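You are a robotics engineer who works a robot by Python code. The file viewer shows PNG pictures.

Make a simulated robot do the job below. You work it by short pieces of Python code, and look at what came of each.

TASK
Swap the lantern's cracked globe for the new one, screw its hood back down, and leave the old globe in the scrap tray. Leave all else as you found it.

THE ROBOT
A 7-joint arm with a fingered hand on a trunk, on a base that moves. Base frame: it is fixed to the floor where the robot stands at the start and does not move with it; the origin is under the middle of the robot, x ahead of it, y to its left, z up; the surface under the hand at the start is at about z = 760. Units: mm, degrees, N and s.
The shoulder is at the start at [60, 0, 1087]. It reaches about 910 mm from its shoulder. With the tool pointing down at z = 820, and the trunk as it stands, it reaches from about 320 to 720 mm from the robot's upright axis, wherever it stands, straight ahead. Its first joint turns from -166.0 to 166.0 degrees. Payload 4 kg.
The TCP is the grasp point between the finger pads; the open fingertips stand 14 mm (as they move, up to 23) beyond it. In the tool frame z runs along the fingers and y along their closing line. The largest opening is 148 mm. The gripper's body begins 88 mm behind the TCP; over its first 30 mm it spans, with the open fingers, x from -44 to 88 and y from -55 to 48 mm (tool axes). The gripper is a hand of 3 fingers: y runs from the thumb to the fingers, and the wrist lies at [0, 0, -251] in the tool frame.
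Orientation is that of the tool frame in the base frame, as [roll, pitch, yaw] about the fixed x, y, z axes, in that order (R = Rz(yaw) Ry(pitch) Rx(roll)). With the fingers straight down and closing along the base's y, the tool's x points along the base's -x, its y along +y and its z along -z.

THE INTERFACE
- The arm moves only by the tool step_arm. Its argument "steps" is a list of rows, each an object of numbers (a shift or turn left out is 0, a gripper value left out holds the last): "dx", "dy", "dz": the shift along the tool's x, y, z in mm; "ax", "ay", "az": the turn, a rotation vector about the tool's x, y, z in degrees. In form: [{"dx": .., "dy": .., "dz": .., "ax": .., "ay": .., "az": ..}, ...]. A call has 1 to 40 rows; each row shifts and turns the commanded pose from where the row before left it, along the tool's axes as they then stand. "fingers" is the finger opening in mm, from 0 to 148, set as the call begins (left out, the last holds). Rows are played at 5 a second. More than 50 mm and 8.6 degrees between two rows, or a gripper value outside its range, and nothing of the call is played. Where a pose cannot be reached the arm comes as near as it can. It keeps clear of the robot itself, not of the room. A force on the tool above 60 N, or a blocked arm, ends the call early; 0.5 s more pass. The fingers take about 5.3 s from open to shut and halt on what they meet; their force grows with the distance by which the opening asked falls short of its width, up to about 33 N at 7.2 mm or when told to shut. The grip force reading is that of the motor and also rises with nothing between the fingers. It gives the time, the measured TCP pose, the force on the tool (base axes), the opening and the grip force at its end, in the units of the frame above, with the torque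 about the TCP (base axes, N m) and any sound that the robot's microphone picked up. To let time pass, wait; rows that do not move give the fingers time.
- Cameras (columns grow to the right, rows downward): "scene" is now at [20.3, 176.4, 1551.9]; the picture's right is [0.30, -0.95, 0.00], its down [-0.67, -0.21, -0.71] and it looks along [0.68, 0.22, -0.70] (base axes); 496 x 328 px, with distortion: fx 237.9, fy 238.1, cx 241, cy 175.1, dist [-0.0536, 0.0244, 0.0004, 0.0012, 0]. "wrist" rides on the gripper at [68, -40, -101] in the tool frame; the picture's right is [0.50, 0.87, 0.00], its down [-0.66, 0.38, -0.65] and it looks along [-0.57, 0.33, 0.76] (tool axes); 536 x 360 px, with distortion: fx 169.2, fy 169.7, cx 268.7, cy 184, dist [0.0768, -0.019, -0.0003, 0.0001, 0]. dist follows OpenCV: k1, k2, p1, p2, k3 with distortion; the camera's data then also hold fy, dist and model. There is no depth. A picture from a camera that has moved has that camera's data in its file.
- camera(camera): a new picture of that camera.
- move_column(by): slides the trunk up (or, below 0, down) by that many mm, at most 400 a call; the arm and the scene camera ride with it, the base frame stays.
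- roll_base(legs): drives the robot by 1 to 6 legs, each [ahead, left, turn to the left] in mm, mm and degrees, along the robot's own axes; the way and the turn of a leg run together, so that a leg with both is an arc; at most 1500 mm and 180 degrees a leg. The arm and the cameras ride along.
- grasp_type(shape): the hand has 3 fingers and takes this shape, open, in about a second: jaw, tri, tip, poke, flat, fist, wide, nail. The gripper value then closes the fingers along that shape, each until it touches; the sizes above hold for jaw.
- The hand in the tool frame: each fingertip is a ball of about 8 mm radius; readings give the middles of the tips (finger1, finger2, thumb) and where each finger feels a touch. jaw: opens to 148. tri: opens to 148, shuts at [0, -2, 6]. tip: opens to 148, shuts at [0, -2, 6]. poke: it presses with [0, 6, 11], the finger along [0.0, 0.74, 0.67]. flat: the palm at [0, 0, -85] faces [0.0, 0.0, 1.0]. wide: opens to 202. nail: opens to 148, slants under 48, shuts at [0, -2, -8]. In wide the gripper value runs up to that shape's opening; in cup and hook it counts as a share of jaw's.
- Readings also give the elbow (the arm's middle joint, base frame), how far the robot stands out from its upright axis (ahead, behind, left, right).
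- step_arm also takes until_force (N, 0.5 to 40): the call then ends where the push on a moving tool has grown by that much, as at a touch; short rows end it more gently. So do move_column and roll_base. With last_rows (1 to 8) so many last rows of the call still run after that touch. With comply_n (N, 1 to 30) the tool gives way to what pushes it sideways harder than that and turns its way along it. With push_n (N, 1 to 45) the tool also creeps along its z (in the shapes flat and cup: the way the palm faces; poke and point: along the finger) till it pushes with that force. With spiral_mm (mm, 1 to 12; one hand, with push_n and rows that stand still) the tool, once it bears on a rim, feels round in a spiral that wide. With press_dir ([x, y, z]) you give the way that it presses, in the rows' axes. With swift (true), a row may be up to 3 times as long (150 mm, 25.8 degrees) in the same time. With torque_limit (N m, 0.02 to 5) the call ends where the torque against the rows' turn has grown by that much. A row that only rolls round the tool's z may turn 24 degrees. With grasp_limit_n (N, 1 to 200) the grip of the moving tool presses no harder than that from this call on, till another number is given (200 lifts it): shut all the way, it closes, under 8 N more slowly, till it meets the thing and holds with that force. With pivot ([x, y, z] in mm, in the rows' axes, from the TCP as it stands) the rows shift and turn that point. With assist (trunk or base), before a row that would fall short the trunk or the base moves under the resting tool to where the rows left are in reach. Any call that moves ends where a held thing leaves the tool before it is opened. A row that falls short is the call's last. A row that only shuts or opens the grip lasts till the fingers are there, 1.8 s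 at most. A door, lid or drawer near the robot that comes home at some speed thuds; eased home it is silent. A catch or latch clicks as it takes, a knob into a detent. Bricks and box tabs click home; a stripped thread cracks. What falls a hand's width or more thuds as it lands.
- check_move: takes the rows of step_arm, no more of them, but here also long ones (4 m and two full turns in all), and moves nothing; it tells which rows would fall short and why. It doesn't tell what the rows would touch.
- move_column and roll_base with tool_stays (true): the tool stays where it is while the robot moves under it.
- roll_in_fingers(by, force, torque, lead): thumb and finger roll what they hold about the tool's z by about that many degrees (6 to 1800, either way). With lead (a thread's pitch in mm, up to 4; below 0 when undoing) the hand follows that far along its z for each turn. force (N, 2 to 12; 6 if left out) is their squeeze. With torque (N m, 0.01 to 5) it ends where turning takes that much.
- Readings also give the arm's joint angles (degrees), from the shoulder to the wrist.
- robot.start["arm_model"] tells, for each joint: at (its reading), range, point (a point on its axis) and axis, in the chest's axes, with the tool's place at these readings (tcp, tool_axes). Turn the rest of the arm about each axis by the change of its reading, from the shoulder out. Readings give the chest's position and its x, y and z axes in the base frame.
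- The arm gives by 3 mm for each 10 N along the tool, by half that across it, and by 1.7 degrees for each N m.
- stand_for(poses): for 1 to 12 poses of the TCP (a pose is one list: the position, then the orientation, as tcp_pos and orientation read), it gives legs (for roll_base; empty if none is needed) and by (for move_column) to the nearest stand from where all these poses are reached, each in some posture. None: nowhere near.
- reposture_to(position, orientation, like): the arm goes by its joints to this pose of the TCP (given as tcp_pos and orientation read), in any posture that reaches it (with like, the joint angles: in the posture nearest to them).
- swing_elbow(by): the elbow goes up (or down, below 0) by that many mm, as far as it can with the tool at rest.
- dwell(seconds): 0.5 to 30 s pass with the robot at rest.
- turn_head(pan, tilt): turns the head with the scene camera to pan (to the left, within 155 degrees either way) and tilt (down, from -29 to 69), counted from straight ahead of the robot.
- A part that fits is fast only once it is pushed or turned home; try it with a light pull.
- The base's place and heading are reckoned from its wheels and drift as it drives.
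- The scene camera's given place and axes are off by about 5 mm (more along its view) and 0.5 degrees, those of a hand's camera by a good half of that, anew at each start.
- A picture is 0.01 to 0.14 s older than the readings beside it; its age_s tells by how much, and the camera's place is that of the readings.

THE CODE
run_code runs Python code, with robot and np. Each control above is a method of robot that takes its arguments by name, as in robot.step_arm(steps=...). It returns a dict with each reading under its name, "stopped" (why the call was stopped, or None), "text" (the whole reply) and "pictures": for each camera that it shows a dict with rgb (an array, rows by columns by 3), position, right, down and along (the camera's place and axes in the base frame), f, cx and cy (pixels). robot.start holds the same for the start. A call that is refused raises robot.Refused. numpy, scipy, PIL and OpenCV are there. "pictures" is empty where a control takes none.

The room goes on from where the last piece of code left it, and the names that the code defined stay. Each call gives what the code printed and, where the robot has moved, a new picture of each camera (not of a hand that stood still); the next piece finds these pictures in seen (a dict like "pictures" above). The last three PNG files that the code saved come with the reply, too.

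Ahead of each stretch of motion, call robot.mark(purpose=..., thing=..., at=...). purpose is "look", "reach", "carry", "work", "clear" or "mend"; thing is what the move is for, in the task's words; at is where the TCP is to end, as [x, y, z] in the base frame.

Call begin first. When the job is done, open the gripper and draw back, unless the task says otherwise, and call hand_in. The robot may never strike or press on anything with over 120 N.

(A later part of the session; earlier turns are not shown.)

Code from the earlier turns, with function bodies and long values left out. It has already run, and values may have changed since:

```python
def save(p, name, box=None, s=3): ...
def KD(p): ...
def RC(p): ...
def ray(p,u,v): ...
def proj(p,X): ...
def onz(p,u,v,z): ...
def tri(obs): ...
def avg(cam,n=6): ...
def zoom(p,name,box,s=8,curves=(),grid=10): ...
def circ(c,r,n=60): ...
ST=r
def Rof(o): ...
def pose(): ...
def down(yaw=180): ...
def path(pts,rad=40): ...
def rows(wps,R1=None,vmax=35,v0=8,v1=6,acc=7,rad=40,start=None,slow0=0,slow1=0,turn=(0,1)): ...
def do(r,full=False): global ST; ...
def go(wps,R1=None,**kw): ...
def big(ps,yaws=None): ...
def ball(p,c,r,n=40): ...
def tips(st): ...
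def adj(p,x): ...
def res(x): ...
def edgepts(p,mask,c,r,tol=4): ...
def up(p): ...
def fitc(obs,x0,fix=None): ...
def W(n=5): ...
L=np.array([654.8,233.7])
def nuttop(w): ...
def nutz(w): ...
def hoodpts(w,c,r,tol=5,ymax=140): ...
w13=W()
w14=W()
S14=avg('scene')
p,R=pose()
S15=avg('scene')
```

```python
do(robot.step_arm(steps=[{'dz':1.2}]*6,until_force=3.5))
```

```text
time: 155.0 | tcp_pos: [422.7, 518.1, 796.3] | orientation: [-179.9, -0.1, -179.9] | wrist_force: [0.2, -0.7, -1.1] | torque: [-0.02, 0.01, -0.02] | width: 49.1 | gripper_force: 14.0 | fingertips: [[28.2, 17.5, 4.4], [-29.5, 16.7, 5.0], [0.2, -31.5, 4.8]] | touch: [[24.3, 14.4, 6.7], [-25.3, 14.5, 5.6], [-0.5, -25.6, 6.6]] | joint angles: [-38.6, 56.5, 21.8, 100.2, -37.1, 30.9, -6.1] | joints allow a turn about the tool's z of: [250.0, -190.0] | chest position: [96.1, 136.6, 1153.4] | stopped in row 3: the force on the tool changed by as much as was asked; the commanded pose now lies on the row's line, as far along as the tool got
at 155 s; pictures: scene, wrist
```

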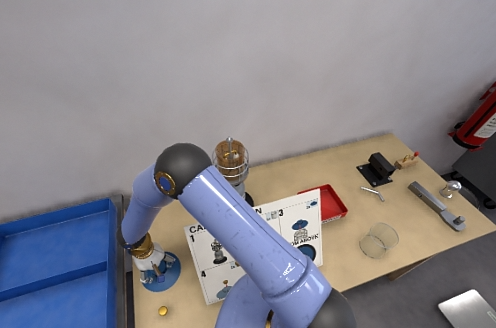

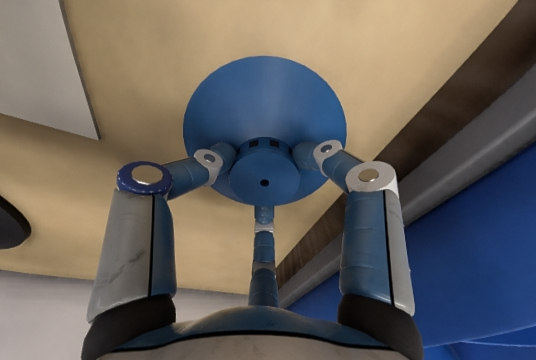

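```python
HOOD=np.array(ST['tcp_pos'])
robot.mark(purpose="clear",thing="hood",at=[423,518,850])
do(robot.step_arm(steps=[{}],fingers=68))
w16=W();ST16=ST
if ST['width']>60:
    robot.mark(purpose="reach",thing="cracked globe",at=[654,233.5,1150])
    go([[423,518,1170],[654,233.5,1230],[654,233.5,1150]],down(180),fingers=116,vmax=42,rad=[100,45],v1=5)
    w17=W();S17=avg('scene');ST17=ST
    zoom(w17,'b.png',(190,35,340,200),7,[circ([*L,1085],46),circ([*L,1062],57)])
    zoom(S17,'c.png',(200,105,260,195),10)
```

```text
time: 156.3 | tcp_pos: [422.7, 518.2, 795.7] | orientation: [-180.0, -0.1, -179.9] | wrist_force: [-0.1, 0.4, 0.4] | mean force: [0.17, 0.17, 0.06] | torque: [-0.01, 0.02, 0.03] | width: 66.6 | gripper_force: 0.0 | fingertips: [[36.1, 21.0, 6.4], [-37.6, 20.8, 5.6], [0.1, -40.5, 6.2]] | joint angles: [-38.6, 56.5, 21.7, 100.3, -37.2, 30.7, -6.1] | joints allow a turn about the tool's z of: [250.0, -190.0] | chest position: [96.0, 136.6, 1153.4]
time: 162.3 | tcp_pos: [654.7, 234.9, 1151.3] | orientation: [179.9, 0.1, -179.8] | wrist_force: [-0.5, 0.7, 0.5] | torque: [0.0, 0.02, -0.03] | width: 115.2 | gripper_force: 0.1 | fingertips: [[57.0, 33.5, 6.7], [-57.8, 32.6, 6.4], [0.0, -65.4, 5.8]] | joint angles: [9.4, 29.4, 31.5, 76.0, -15.1, 78.6, -68.5] | joints allow a turn about the tool's z of: [260.0, -130.0] | chest position: [96.1, 136.5, 1153.9]
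at 162 s; pictures: scene, wrist, b.png, c.png
```

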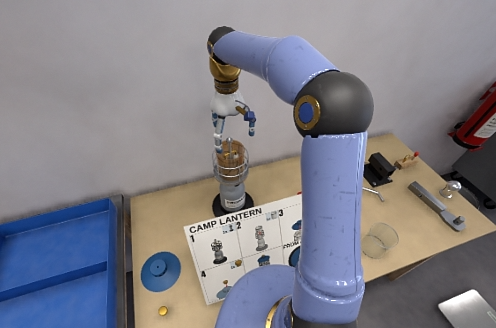

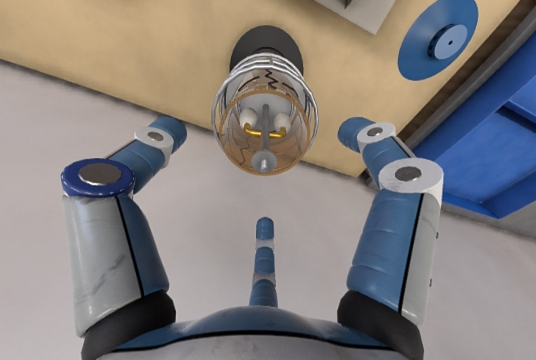

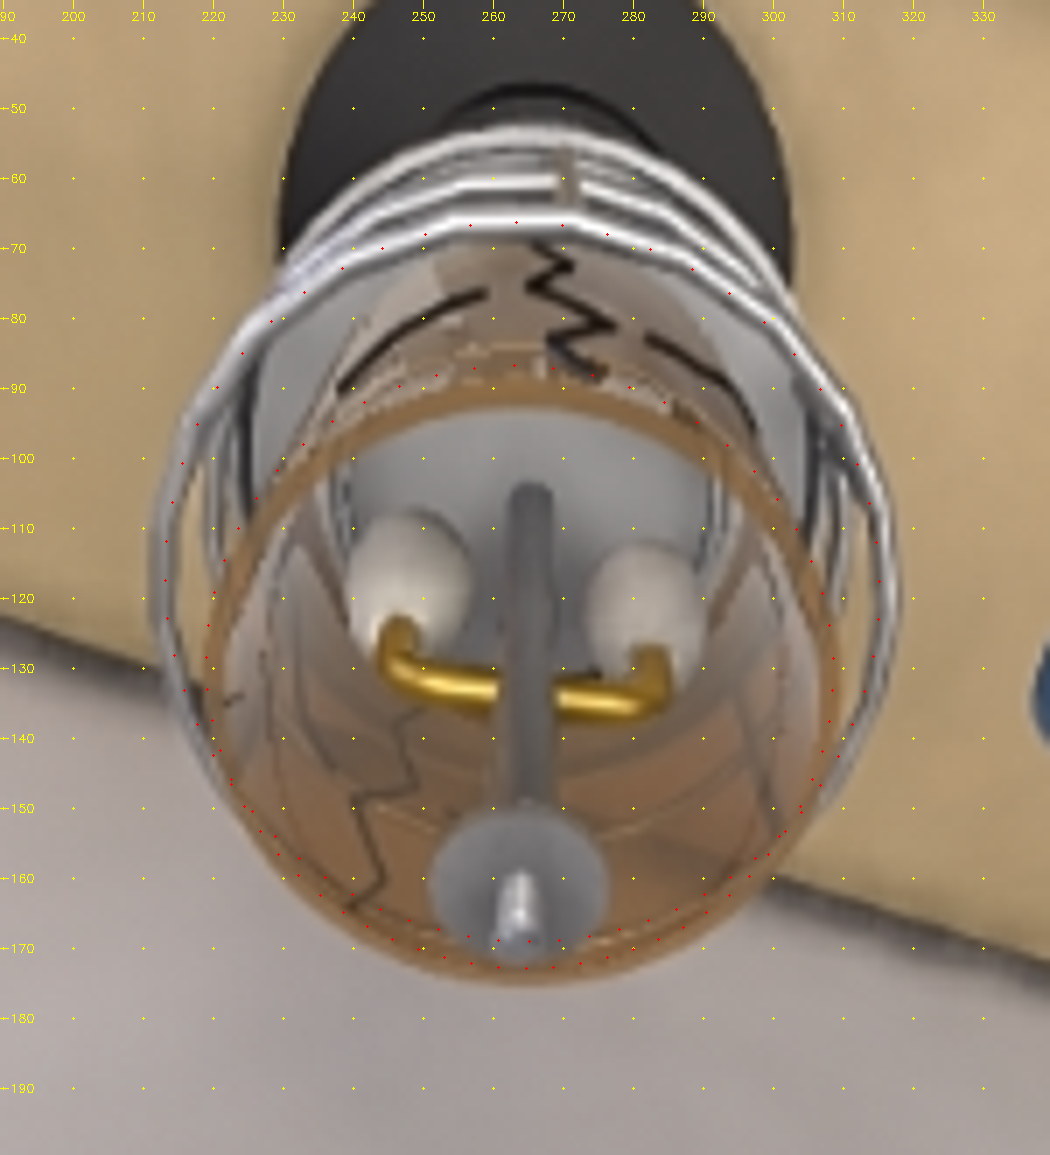

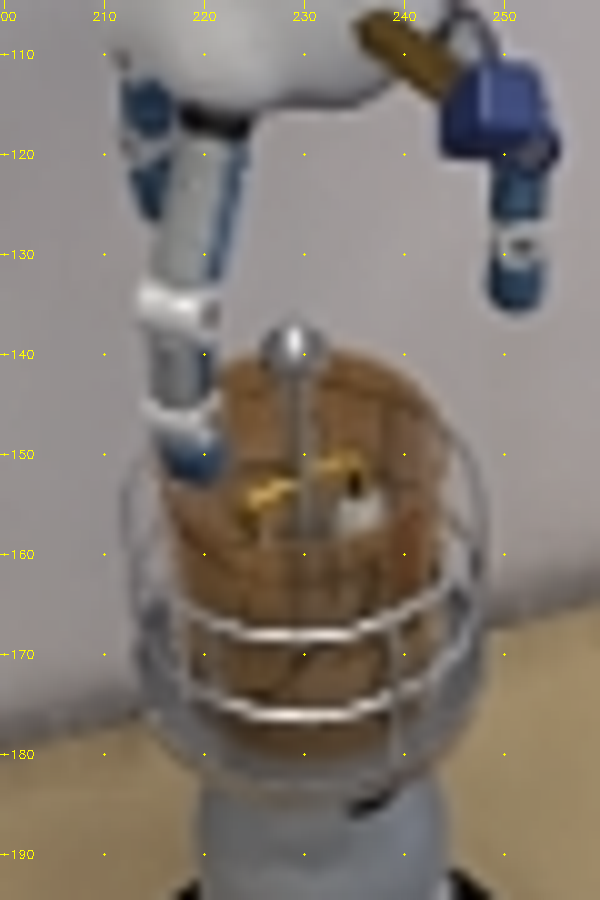

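```python
g17=[(219,132),(222,115),(231,100),(245,91),(264,87.7),(283,92),(297,102),(306,116),(309.5,133),(304,155),(289,169.5),(265,175.5),(243,170),(227,156)]
for r_ in (45,46,47): print(fitc([(w17,g17)],[*L,1088,46],{3:r_}))
c17=[(212.5,120),(216,97),(226,81.5),(240,71.5),(256,66),(272,66),(289,72),(302,82),(311,94),(316.3,115),(314,134)]
for r_ in (56,57,58): print(fitc([(w17,c17)],[*L,1062,57],{3:r_}))
print(onz(w17,263.7,169.3,1142))
robot.mark(purpose="reach",thing="cracked globe",at=[654.5,234,1083])
go([[654.5,234.3,1083]],down(180),vmax=16,v1=4,fingers=104)
w18=W();S18=avg('scene');ST18=ST
zoom(w18,'b.png',(150,45,380,260),5,[circ([*L,1088],46),circ([*L,1062],57)])
zoom(S18,'c.png',(200,105,260,195),10)
```

```text
(array([ 652.7,  233.3, 1093.8,   45. ]), 0.4)
(array([ 654.3,  234.1, 1090.3,   46. ]), 0.4)
(array([ 655.9,  234.9, 1086.8,   47. ]), 0.4)
(array([ 652.3,  232.9, 1069. ,   56. ]), 0.15)
(array([ 653.6,  233.5, 1065.8,   57. ]), 0.15)
(array([ 654.8,  234.1, 1062.5,   58. ]), 0.15)
[ 653.4  234.  1142. ]
time: 164.0 | tcp_pos: [653.0, 232.1, 1083.5] | orientation: [179.9, 0.1, 179.6] | wrist_force: [0.5, 0.6, -0.5] | torque: [0.01, 0.01, 0.04] | width: 102.6 | gripper_force: 0.0 | fingertips: [[50.5, 29.4, 6.3], [-52.0, 29.4, 5.7], [-0.1, -60.0, 5.5]] | joint angles: [9.4, 32.0, 30.0, 84.4, -16.6, 68.0, -66.8] | joints allow a turn about the tool's z of: [260.0, -130.0] | chest position: [96.2, 136.4, 1153.9]
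at 164 s; pictures: scene, wrist, b.png, c.png
```

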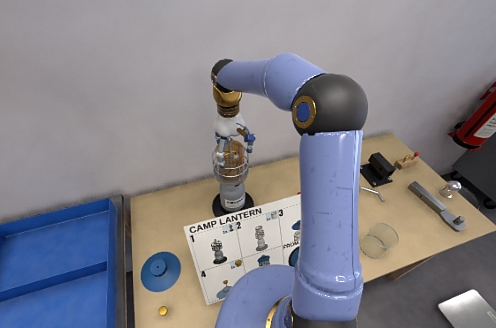

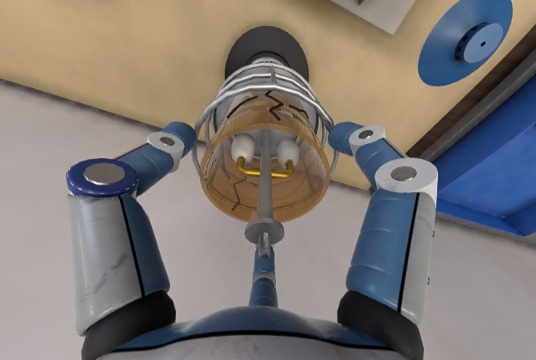

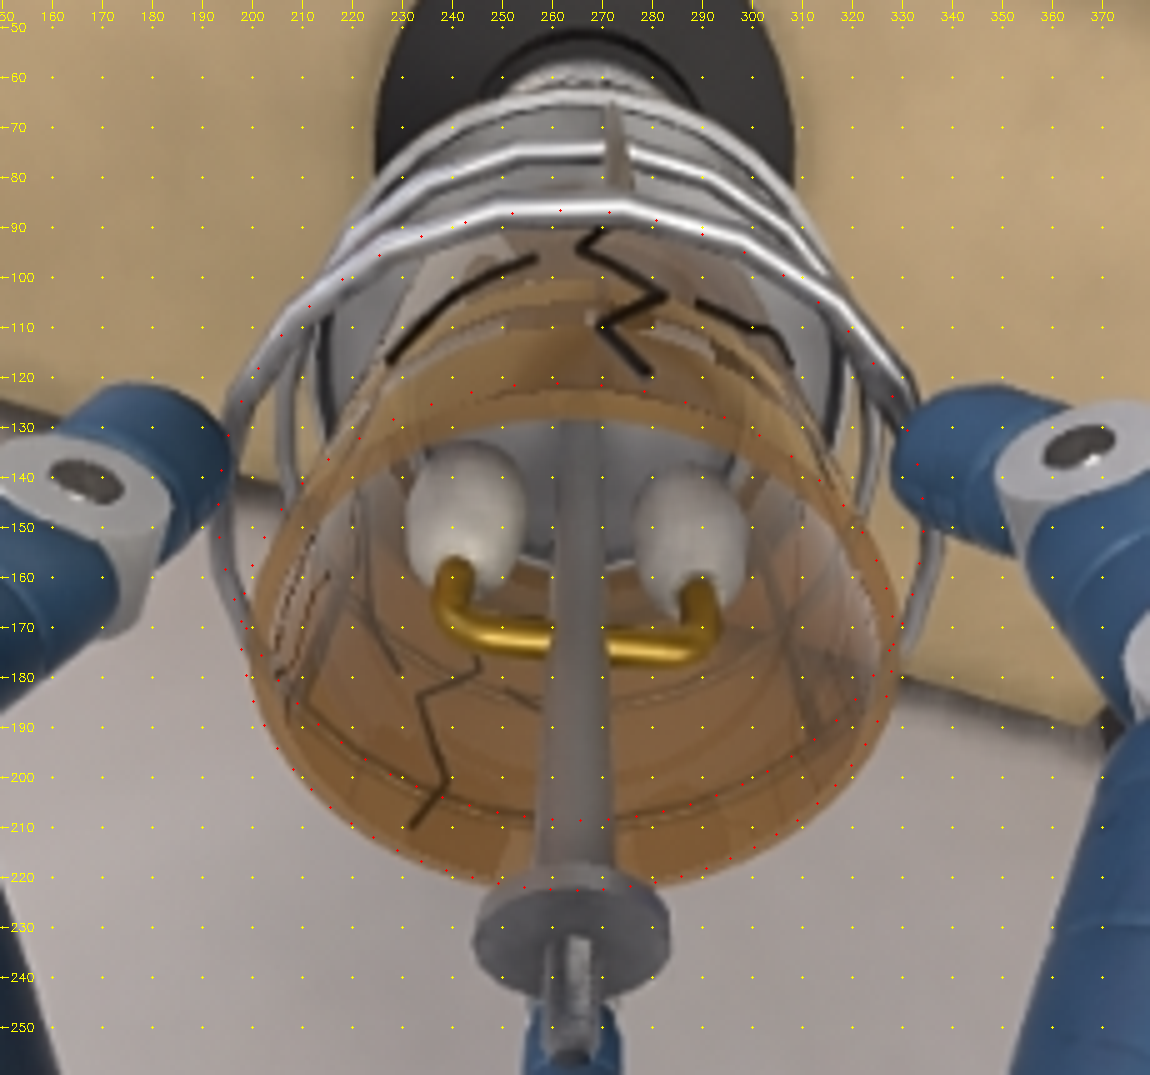

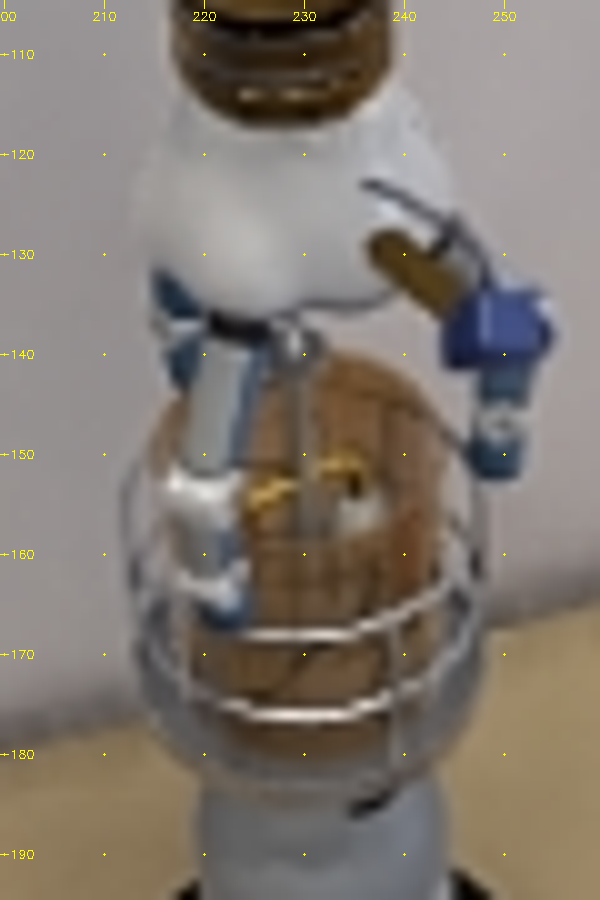

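```python
do(robot.step_arm(steps=[{}],fingers=0,grasp_limit_n=11))
w19=W();ST19=ST
if 85<ST['width']<98:
    robot.mark(purpose="carry",thing="cracked globe",at=[606,-134,850])
    do(robot.step_arm(steps=[{'dz':-3},{'dz':-5},{'dz':-6},{'dz':-6}]))
w20=W();S20=avg('scene');ST20=ST
zoom(w19,'a.png',(150,45,380,260),4)
zoom(w20,'b.png',(150,45,380,260),4)
zoom(S20,'c.png',(200,105,260,195),10)
```

```text
time: 165.6 | tcp_pos: [652.9, 232.2, 1083.5] | orientation: [179.9, 0.1, 179.6] | wrist_force: [-1.2, -0.3, -0.1] | mean force: [-0.14, -0.05, 0.13] | torque: [0.03, 0.01, 0.0] | width: 85.8 | gripper_force: 10.8 | fingertips: [[45.5, 25.8, 6.1], [-46.3, 25.8, 5.5], [0.1, -50.1, 5.8]] | touch: [[40.8, 23.2, 5.4], [-39.4, 22.9, 6.4], [0.3, -43.4, 5.4]] | joint angles: [9.5, 32.0, 30.0, 84.4, -16.6, 68.0, -66.8] | joints allow a turn about the tool's z of: [260.0, -130.0] | chest position: [96.2, 136.4, 1153.9]
time: 166.9 | tcp_pos: [653.0, 232.9, 1101.8] | orientation: [179.9, 0.1, 179.6] | wrist_force: [0.1, -0.8, -1.3] | torque: [0.02, 0.0, 0.01] | width: 85.7 | gripper_force: 10.7 | fingertips: [[45.5, 25.8, 6.1], [-46.3, 25.8, 5.5], [0.1, -50.1, 5.8]] | touch: [[41.6, 22.7, 5.8], [-39.8, 23.1, 6.1], [-0.1, -44.6, 6.9]] | joint angles: [9.3, 31.0, 30.3, 82.2, -16.0, 71.0, -67.2] | joints allow a turn about the tool's z of: [260.0, -130.0] | chest position: [96.2, 136.5, 1153.9]
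at 167 s; pictures: scene, wrist, a.png, b.png, c.png
```

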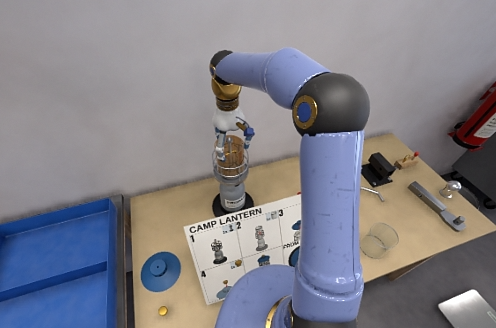

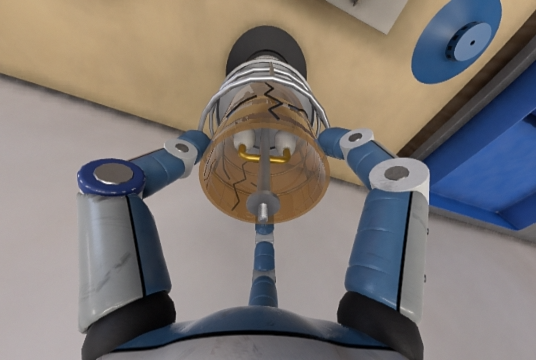

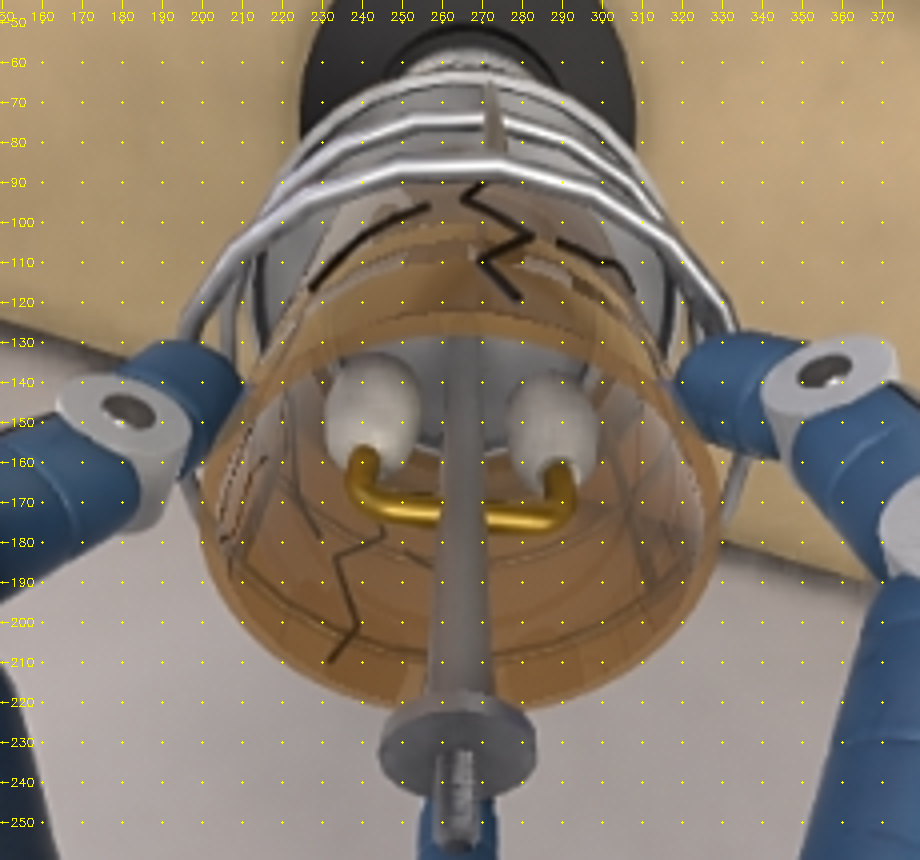

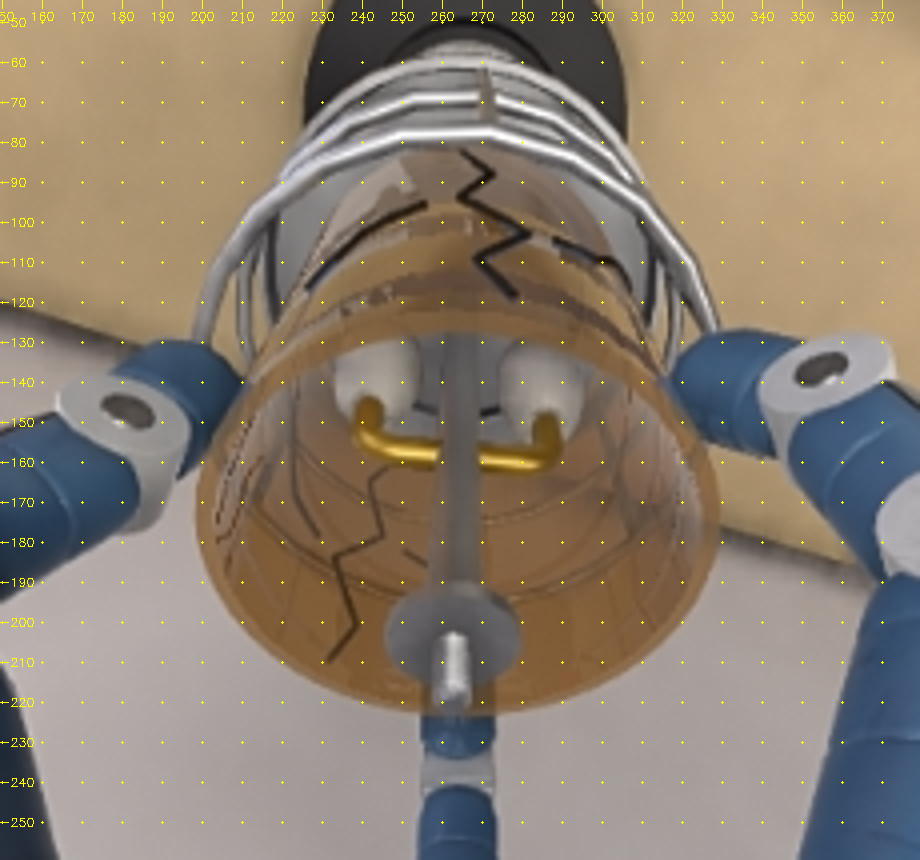

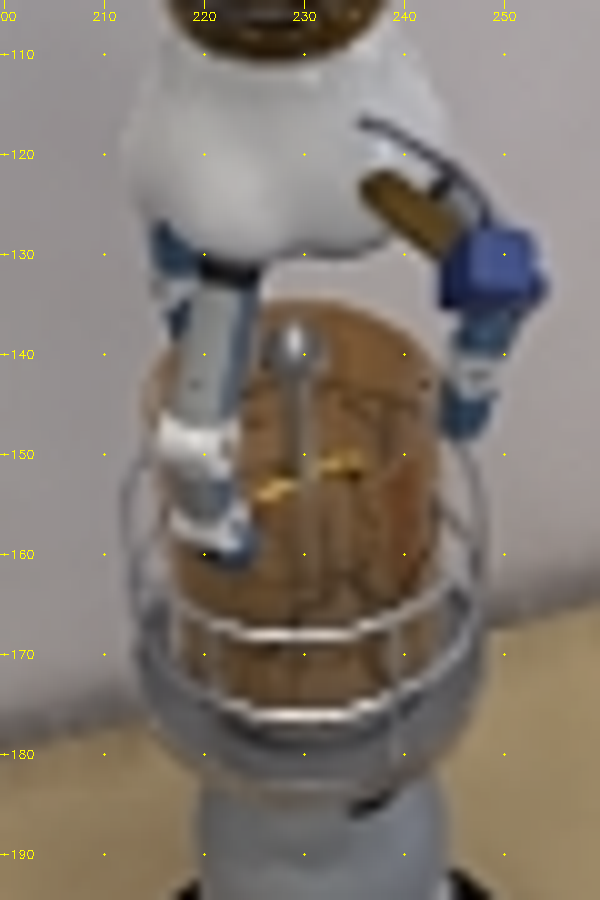

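```python
p,R=pose()
wp=[[p[0],p[1],1272],[603,-135,1230],[603,-135,920]]
rw=rows(wp,down(180),vmax=30,rad=[24,110],v0=8,acc=2.5,v1=6);print(len(rw))
t=robot.check_move(steps=rw[:40])['text'];print(t)
if t.startswith('every row'):
    go(wp,down(180),vmax=30,rad=[24,110],v0=8,acc=2.5,v1=6)
    w21=W();S21=avg('scene');ST21=ST
    zoom(w21,'b.png',(120,0,420,260),4,[circ([603,-135,762],46)],grid=20)
    zoom(S21,'c.png',(200,125,260,225),10)
```

```text
37
every row is in reach
fingertips at the last pose, as now bent (base frame): [[559.0, -109.0, 916.0], [649.0, -109.0, 916.0], [604.0, -185.0, 916.0]]
time: 174.7 | tcp_pos: [605.8, -136.5, 922.2] | orientation: [179.8, -0.2, -179.9] | wrist_force: [-0.3, -0.2, -0.9] | torque: [0.0, -0.01, 0.0] | width: 86.2 | gripper_force: 11.5 | fingertips: [[45.1, 25.4, 5.7], [-44.0, 24.1, 6.0], [-0.4, -51.3, 5.7]] | touch: [[41.6, 22.3, 6.5], [-40.2, 21.8, 6.1], [-0.1, -45.8, 6.3]] | joint angles: [43.8, 46.4, 19.0, 87.7, -18.1, 49.1, -108.6] | joints allow a turn about the tool's z of: [330.0, -90.0] | chest position: [96.2, 136.2, 1152.9]
at 175 s; pictures: scene, wrist, b.png, c.png
```

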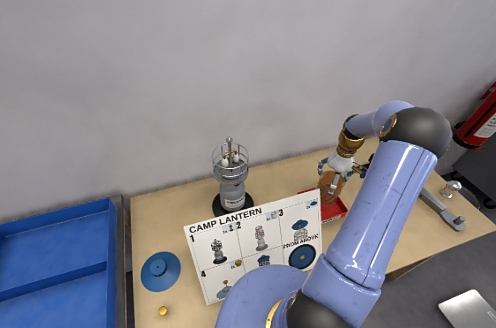

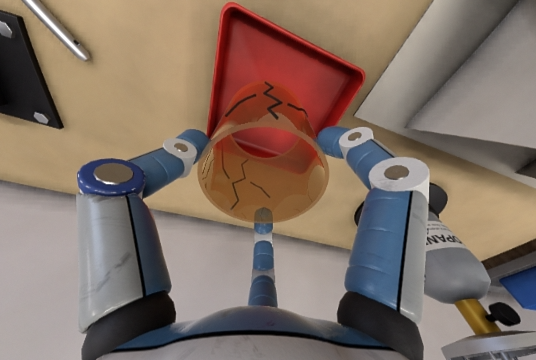

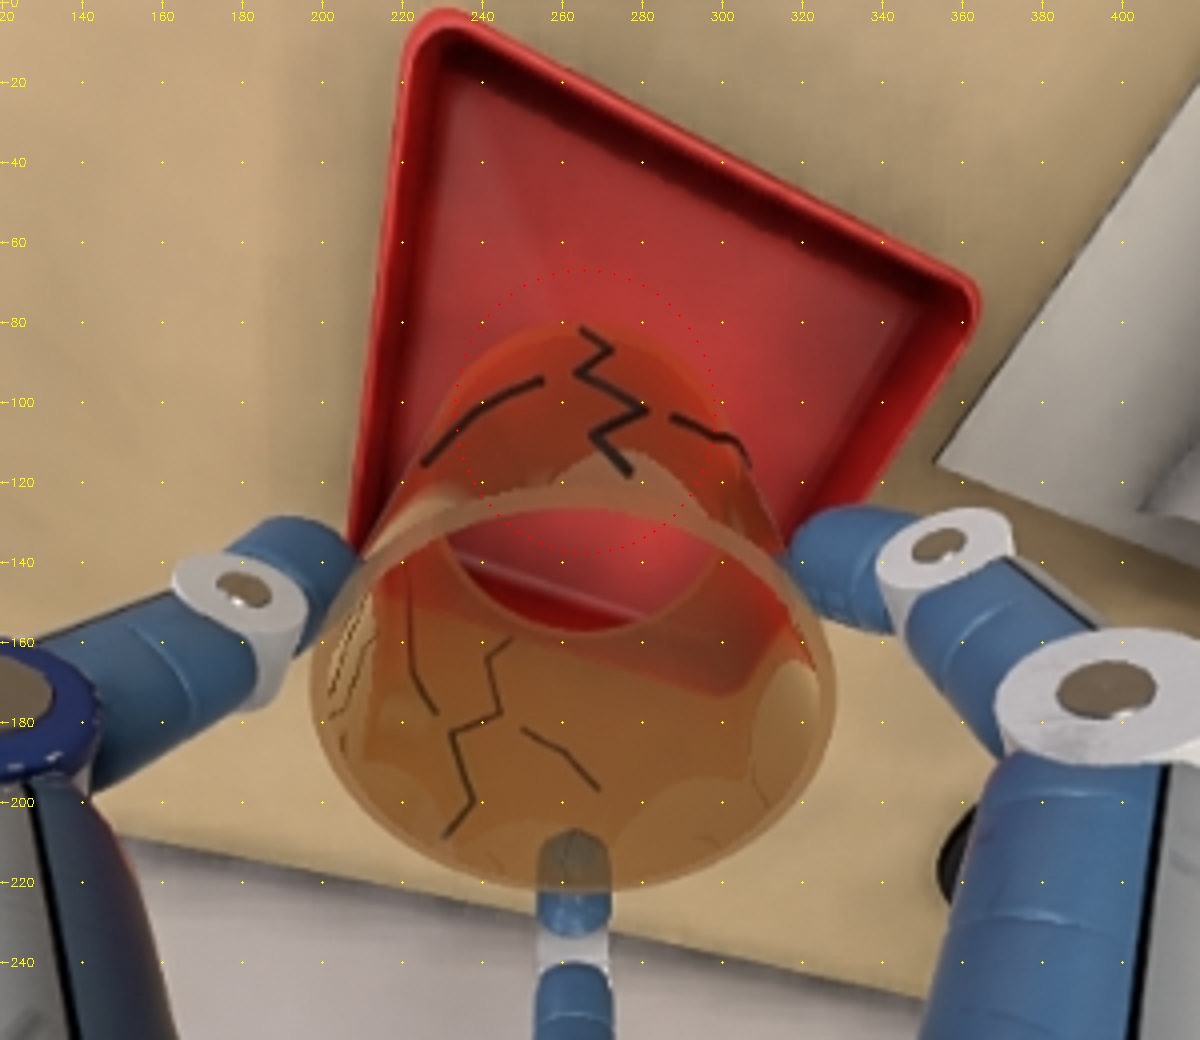

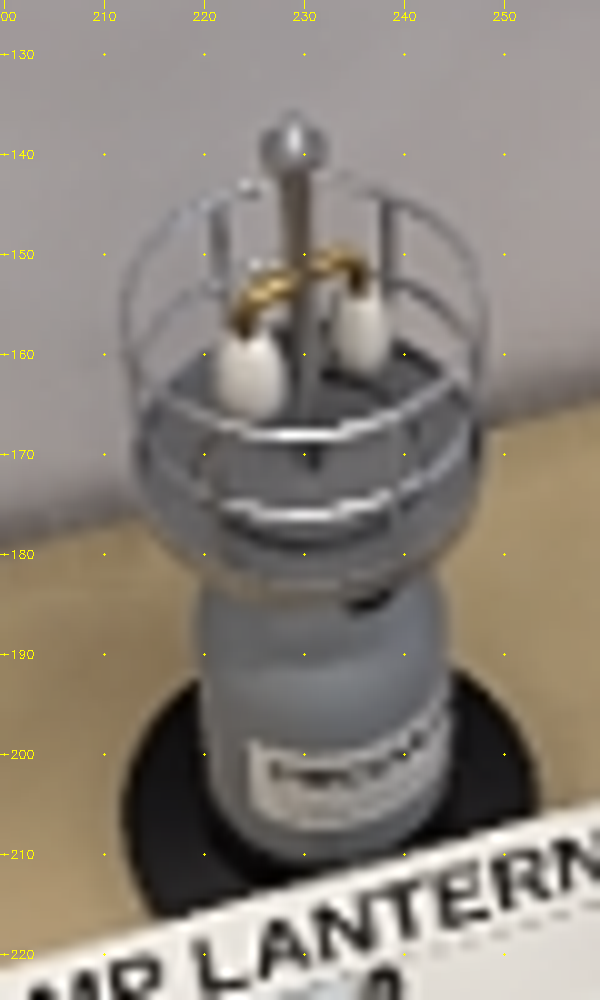

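```python
c=(onz(w21,227,2,784)+onz(w21,300,174,784))/2;print(c)
gb21=fitc([(w21,[(240,89),(252,82),(266,80),(280,83),(292,91)])],[605,-136,828,46],{0:605.8,1:-136.5,3:46});print(gb21)
go([[c[0],c[1],872]],down(180),vmax=14,v1=4)
go([[c[0],c[1],845]],down(180),vmax=2.5,v0=2.5,v1=2.5,until_force=3)
```

```text
[ 600.  -122.9  784. ]
(array([ 605.8, -136.5,  826.9,   46. ]), 0.89)
time: 176.3 | tcp_pos: [597.8, -122.2, 871.3] | orientation: [-179.6, 0.3, 180.0] | wrist_force: [0.6, -0.1, -1.8] | torque: [-0.01, -0.01, 0.0] | width: 86.2 | gripper_force: 10.8 | fingertips: [[46.0, 23.9, 5.9], [-44.0, 24.1, 6.0], [-0.4, -51.3, 5.7]] | touch: [[40.9, 21.1, 6.6], [-40.4, 21.6, 6.3], [0.5, -46.0, 5.6]] | joint angles: [41.8, 49.8, 16.9, 92.0, -20.2, 40.8, -105.4] | joints allow a turn about the tool's z of: [330.0, -90.0] | chest position: [96.1, 136.2, 1152.9]
time: 178.1 | tcp_pos: [598.7, -120.9, 861.6] | orientation: [179.9, 0.3, 180.0] | wrist_force: [-0.7, 0.6, -0.3] | torque: [-0.02, 0.01, -0.01] | width: 86.2 | gripper_force: 11.6 | fingertips: [[44.6, 24.0, 6.1], [-44.0, 24.1, 6.0], [-0.4, -51.3, 5.7]] | touch: [[41.4, 21.1, 7.2], [-40.1, 22.7, 5.7], [0.0, -46.2, 5.6]] | joint angles: [41.9, 51.2, 16.9, 91.4, -20.2, 40.2, -105.7] | joints allow a turn about the tool's z of: [330.0, -90.0] | chest position: [96.1, 136.3, 1152.9] | stopped in row 7: the force on the tool changed by as much as was asked; the commanded pose now lies on the row's line, as far along as the tool got
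at 178 s; pictures: scene, wrist
```

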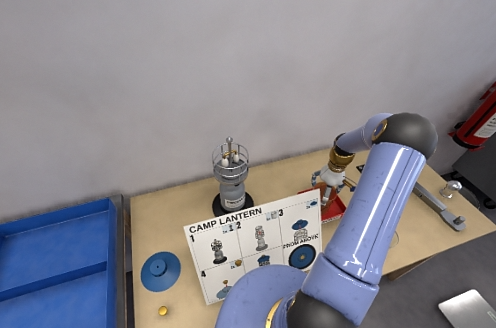

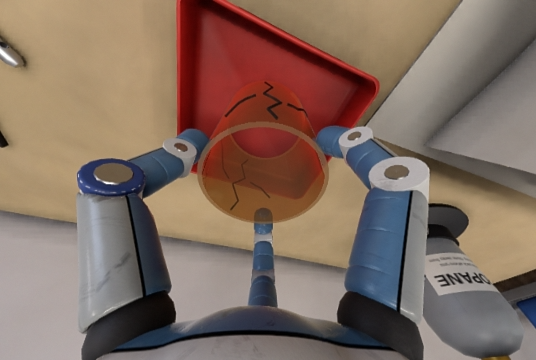

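```python
robot.mark(purpose="clear",thing="cracked globe",at=[599,-121,915])
do(robot.step_arm(steps=[{}],fingers=108))
if ST['width']>100:
    robot.mark(purpose="reach",thing="new globe",at=[398,-268,905])
    go([[599,-122,935],[398,-268,935],[398,-268,900]],down(180),fingers=116,vmax=30,rad=[35,30],v1=5)
    w22=W();S22=avg('scene');ST22=ST
    zoom(w22,'b.png',(180,40,350,220),6,[circ([398,-268,860],46),circ([398,-268,760],46)])
```

```text
time: 179.7 | tcp_pos: [598.8, -120.9, 861.3] | orientation: [179.9, 0.3, 180.0] | wrist_force: [-0.3, -0.2, -0.8] | mean force: [-0.04, 0.13, 0.09] | torque: [0.0, 0.01, 0.01] | width: 107.2 | gripper_force: 0.2 | fingertips: [[52.7, 30.6, 6.6], [-53.8, 31.6, 6.1], [-0.7, -61.5, 5.8]] | joint angles: [42.0, 51.2, 17.0, 91.4, -20.2, 40.2, -105.7] | joints allow a turn about the tool's z of: [330.0, -90.0] | chest position: [96.1, 136.3, 1152.9]
time: 183.6 | tcp_pos: [399.7, -268.5, 901.3] | orientation: [179.6, -0.2, -180.0] | wrist_force: [0.2, 0.0, 0.6] | torque: [0.02, -0.03, 0.02] | width: 115.4 | gripper_force: 0.0 | fingertips: [[57.3, 33.1, 5.5], [-56.9, 33.2, 5.9], [0.1, -66.6, 5.5]] | joint angles: [72.5, 41.8, 17.9, 101.9, -18.8, 39.4, -134.3] | joints allow a turn about the tool's z of: [360.0, -70.0] | chest position: [95.9, 136.3, 1152.9]
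at 184 s; pictures: scene, wrist, b.png
```

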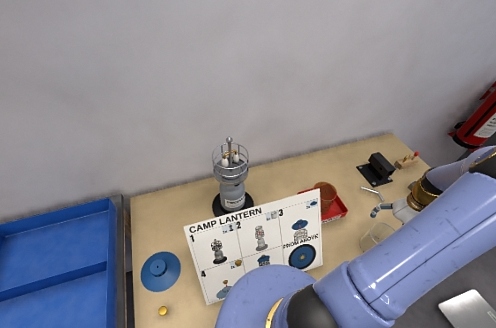

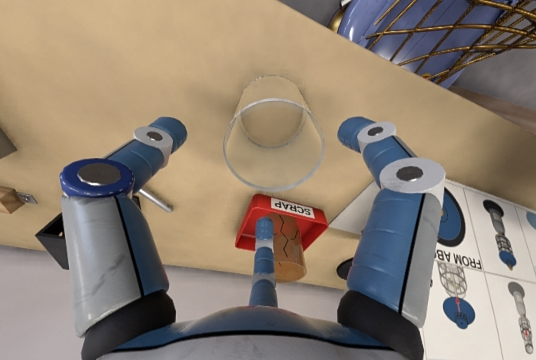

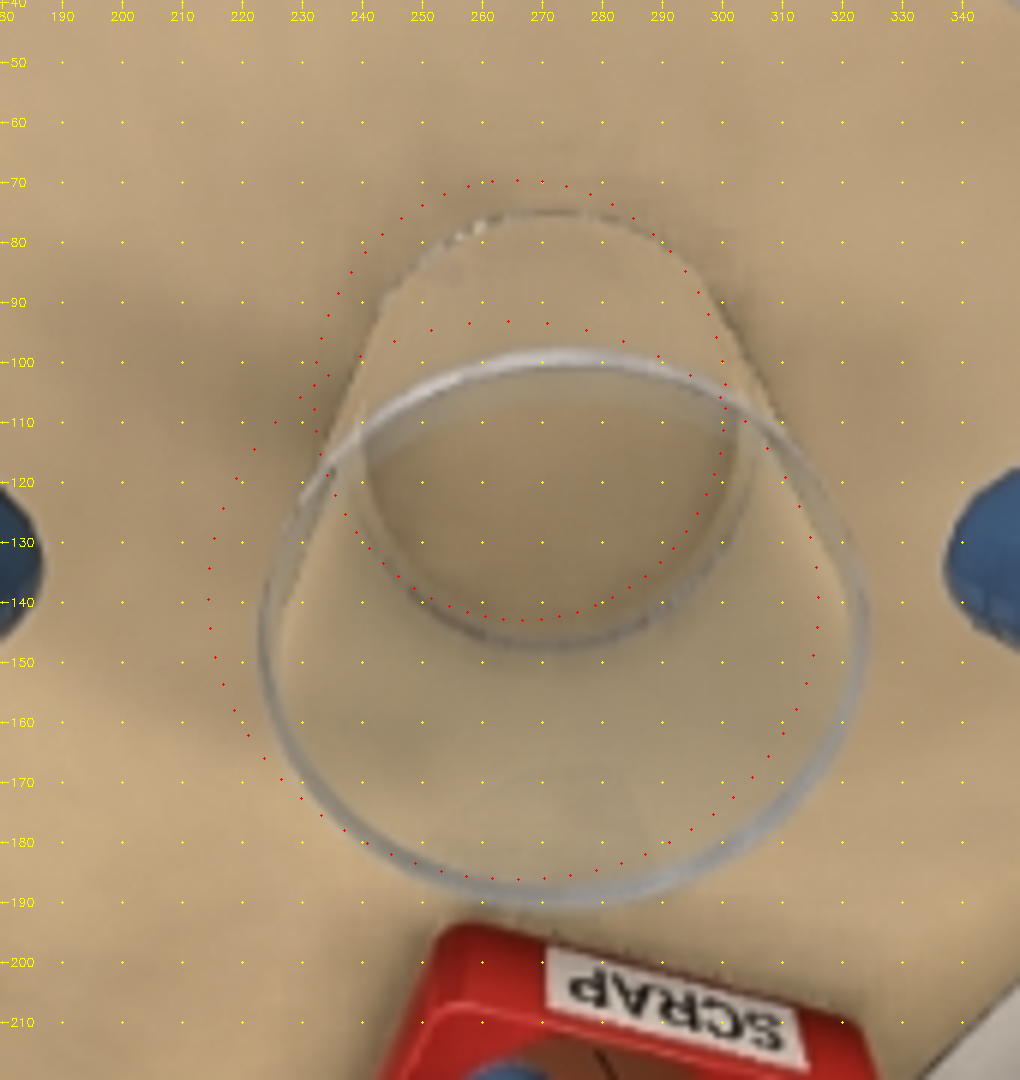

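```python
g22=[(222.3,146),(226,127),(238,111),(254,101),(273,97.5),(292,101),(309,110),(320,125),(324.7,145),(320,166),(304,182.5),(290,189),(273,191.3),(254,188),(238,179),(226,163)]
gt=fitc([(w22,g22)],[398,-262,860,46],{3:45.7});print(gt)
print(fitc([(w22,[(245,88),(256,79),(271,75),(286,79),(297,88),(305,118),(294,139),(272,148.5),(250,141),(238.5,122)])],[398,-262,760,46],{2:760}))
g18=[(200,174),(207,148),(230,129),(265,121.5),(300,129),(322,148),(329.3,174),(321,198),(298,216),(232,216),(208,198)]
print(fitc([(w18,g18)],[654,234,1088,46],{3:45.7}),ST18['tcp_pos'])
G=gt[0]
robot.mark(purpose="reach",thing="new globe",at=[G[0],G[1],856])
go([[G[0]-.5,G[1]-.3,882],[G[0]-.5,G[1]-.3,856]],down(180),vmax=11,v1=4,rad=8,fingers=104)
w23=W();ST23=ST
zoom(w23,'b.png',(150,45,380,260),5,[np.array([onz(w23,*q,860) for q in g18])])
```

```text
(array([ 395.4, -261. ,  867.1,   45.7]), 0.51)
(array([ 401.1, -258.7,  760. ,   47.6]), 0.33)
(array([ 653.8,  234.5, 1088.7,   45.7]), 0.41) [653.0, 232.1, 1083.5]
time: 185.1 | tcp_pos: [393.0, -260.0, 855.8] | orientation: [-179.8, -0.1, -179.9] | wrist_force: [0.3, -0.4, 0.1] | torque: [0.0, -0.02, 0.03] | width: 102.0 | gripper_force: 0.0 | fingertips: [[50.8, 30.2, 6.0], [-52.3, 29.8, 6.3], [0.1, -59.5, 6.8]] | joint angles: [70.7, 46.1, 15.3, 104.1, -21.3, 32.4, -132.0] | joints allow a turn about the tool's z of: [360.0, -70.0] | chest position: [96.0, 136.2, 1152.9]
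at 185 s; pictures: scene, wrist, b.png
```

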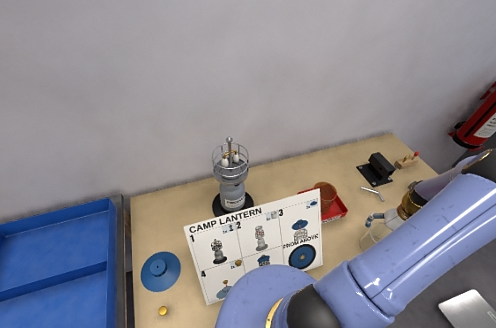

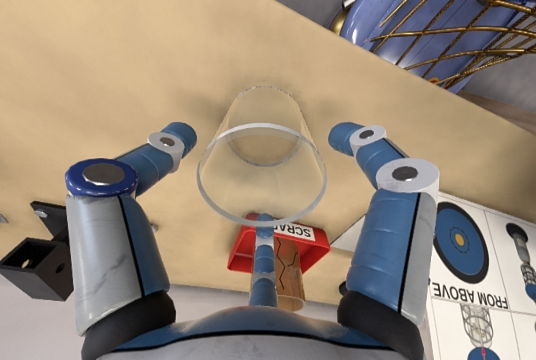

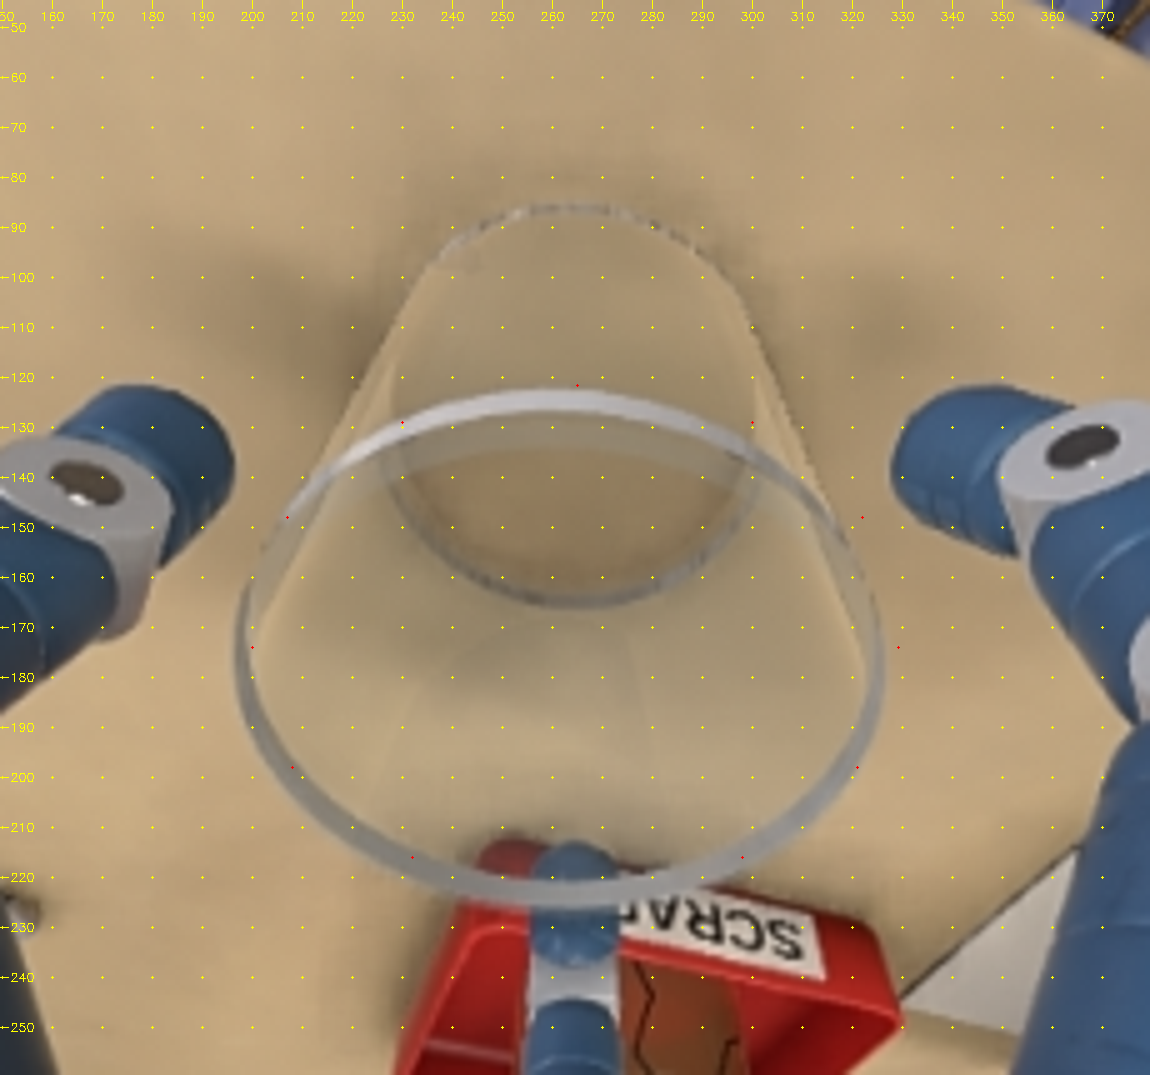

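```python
do(robot.step_arm(steps=[{'dx':-1,'dy':-1.5},{},{},{},{},{}],fingers=0,grasp_limit_n=12))
w24=W();ST24=ST
zoom(w24,'a.png',(150,45,380,260),4,[np.array([onz(w24,*q,860) for q in g18])])
if 83<ST['width']<92 and ST['gripper_force']>9:
    robot.mark(purpose="carry",thing="new globe",at=[653.3,233,1083])
    p,R=pose()
    go([[p[0],p[1],1235],[610,140,1266],[653.3,233,1266],[653.3,233,1250]],down(180),vmax=32,rad=[130,60,10],v0=5,acc=3,v1=5)
    w25=W();S25=avg('scene');ST25=ST
    zoom(w25,'b.png',(185,15,345,235),5,[circ([*L,1063],57.5)])
    zoom(S25,'c.png',(195,75,265,195),9)
```

```text
time: 186.8 | tcp_pos: [393.8, -263.0, 855.1] | orientation: [-179.8, -0.1, -179.9] | wrist_force: [-0.3, -0.7, -0.6] | mean force: [0.01, -0.05, 0.09] | torque: [-0.04, 0.0, 0.03] | width: 85.2 | gripper_force: 12.0 | fingertips: [[43.9, 24.7, 5.7], [-47.0, 27.3, 6.1], [0.3, -50.0, 6.0]] | touch: [[38.9, 22.3, 5.8], [-42.3, 23.7, 5.2], [-0.7, -43.8, 6.1]] | joint angles: [70.7, 46.3, 15.3, 103.7, -21.3, 32.7, -132.0] | joints allow a turn about the tool's z of: [360.0, -70.0] | chest position: [96.0, 136.2, 1152.9]
time: 195.3 | tcp_pos: [652.8, 233.1, 1249.0] | orientation: [-179.6, -0.3, 180.0] | wrist_force: [0.2, -0.1, -1.0] | torque: [0.02, 0.01, 0.01] | width: 84.9 | gripper_force: 12.5 | fingertips: [[43.3, 24.3, 5.4], [-47.0, 26.1, 6.2], [0.3, -50.0, 6.0]] | touch: [[38.7, 21.4, 6.3], [-41.8, 22.7, 5.9], [-0.7, -45.2, 5.1]] | joint angles: [10.9, 32.6, 42.6, 56.3, -21.9, 98.2, -66.4] | joints allow a turn about the tool's z of: [250.0, -120.0] | chest position: [96.0, 136.4, 1153.0]
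at 195 s; pictures: scene, wrist, a.png, b.png, c.png
```

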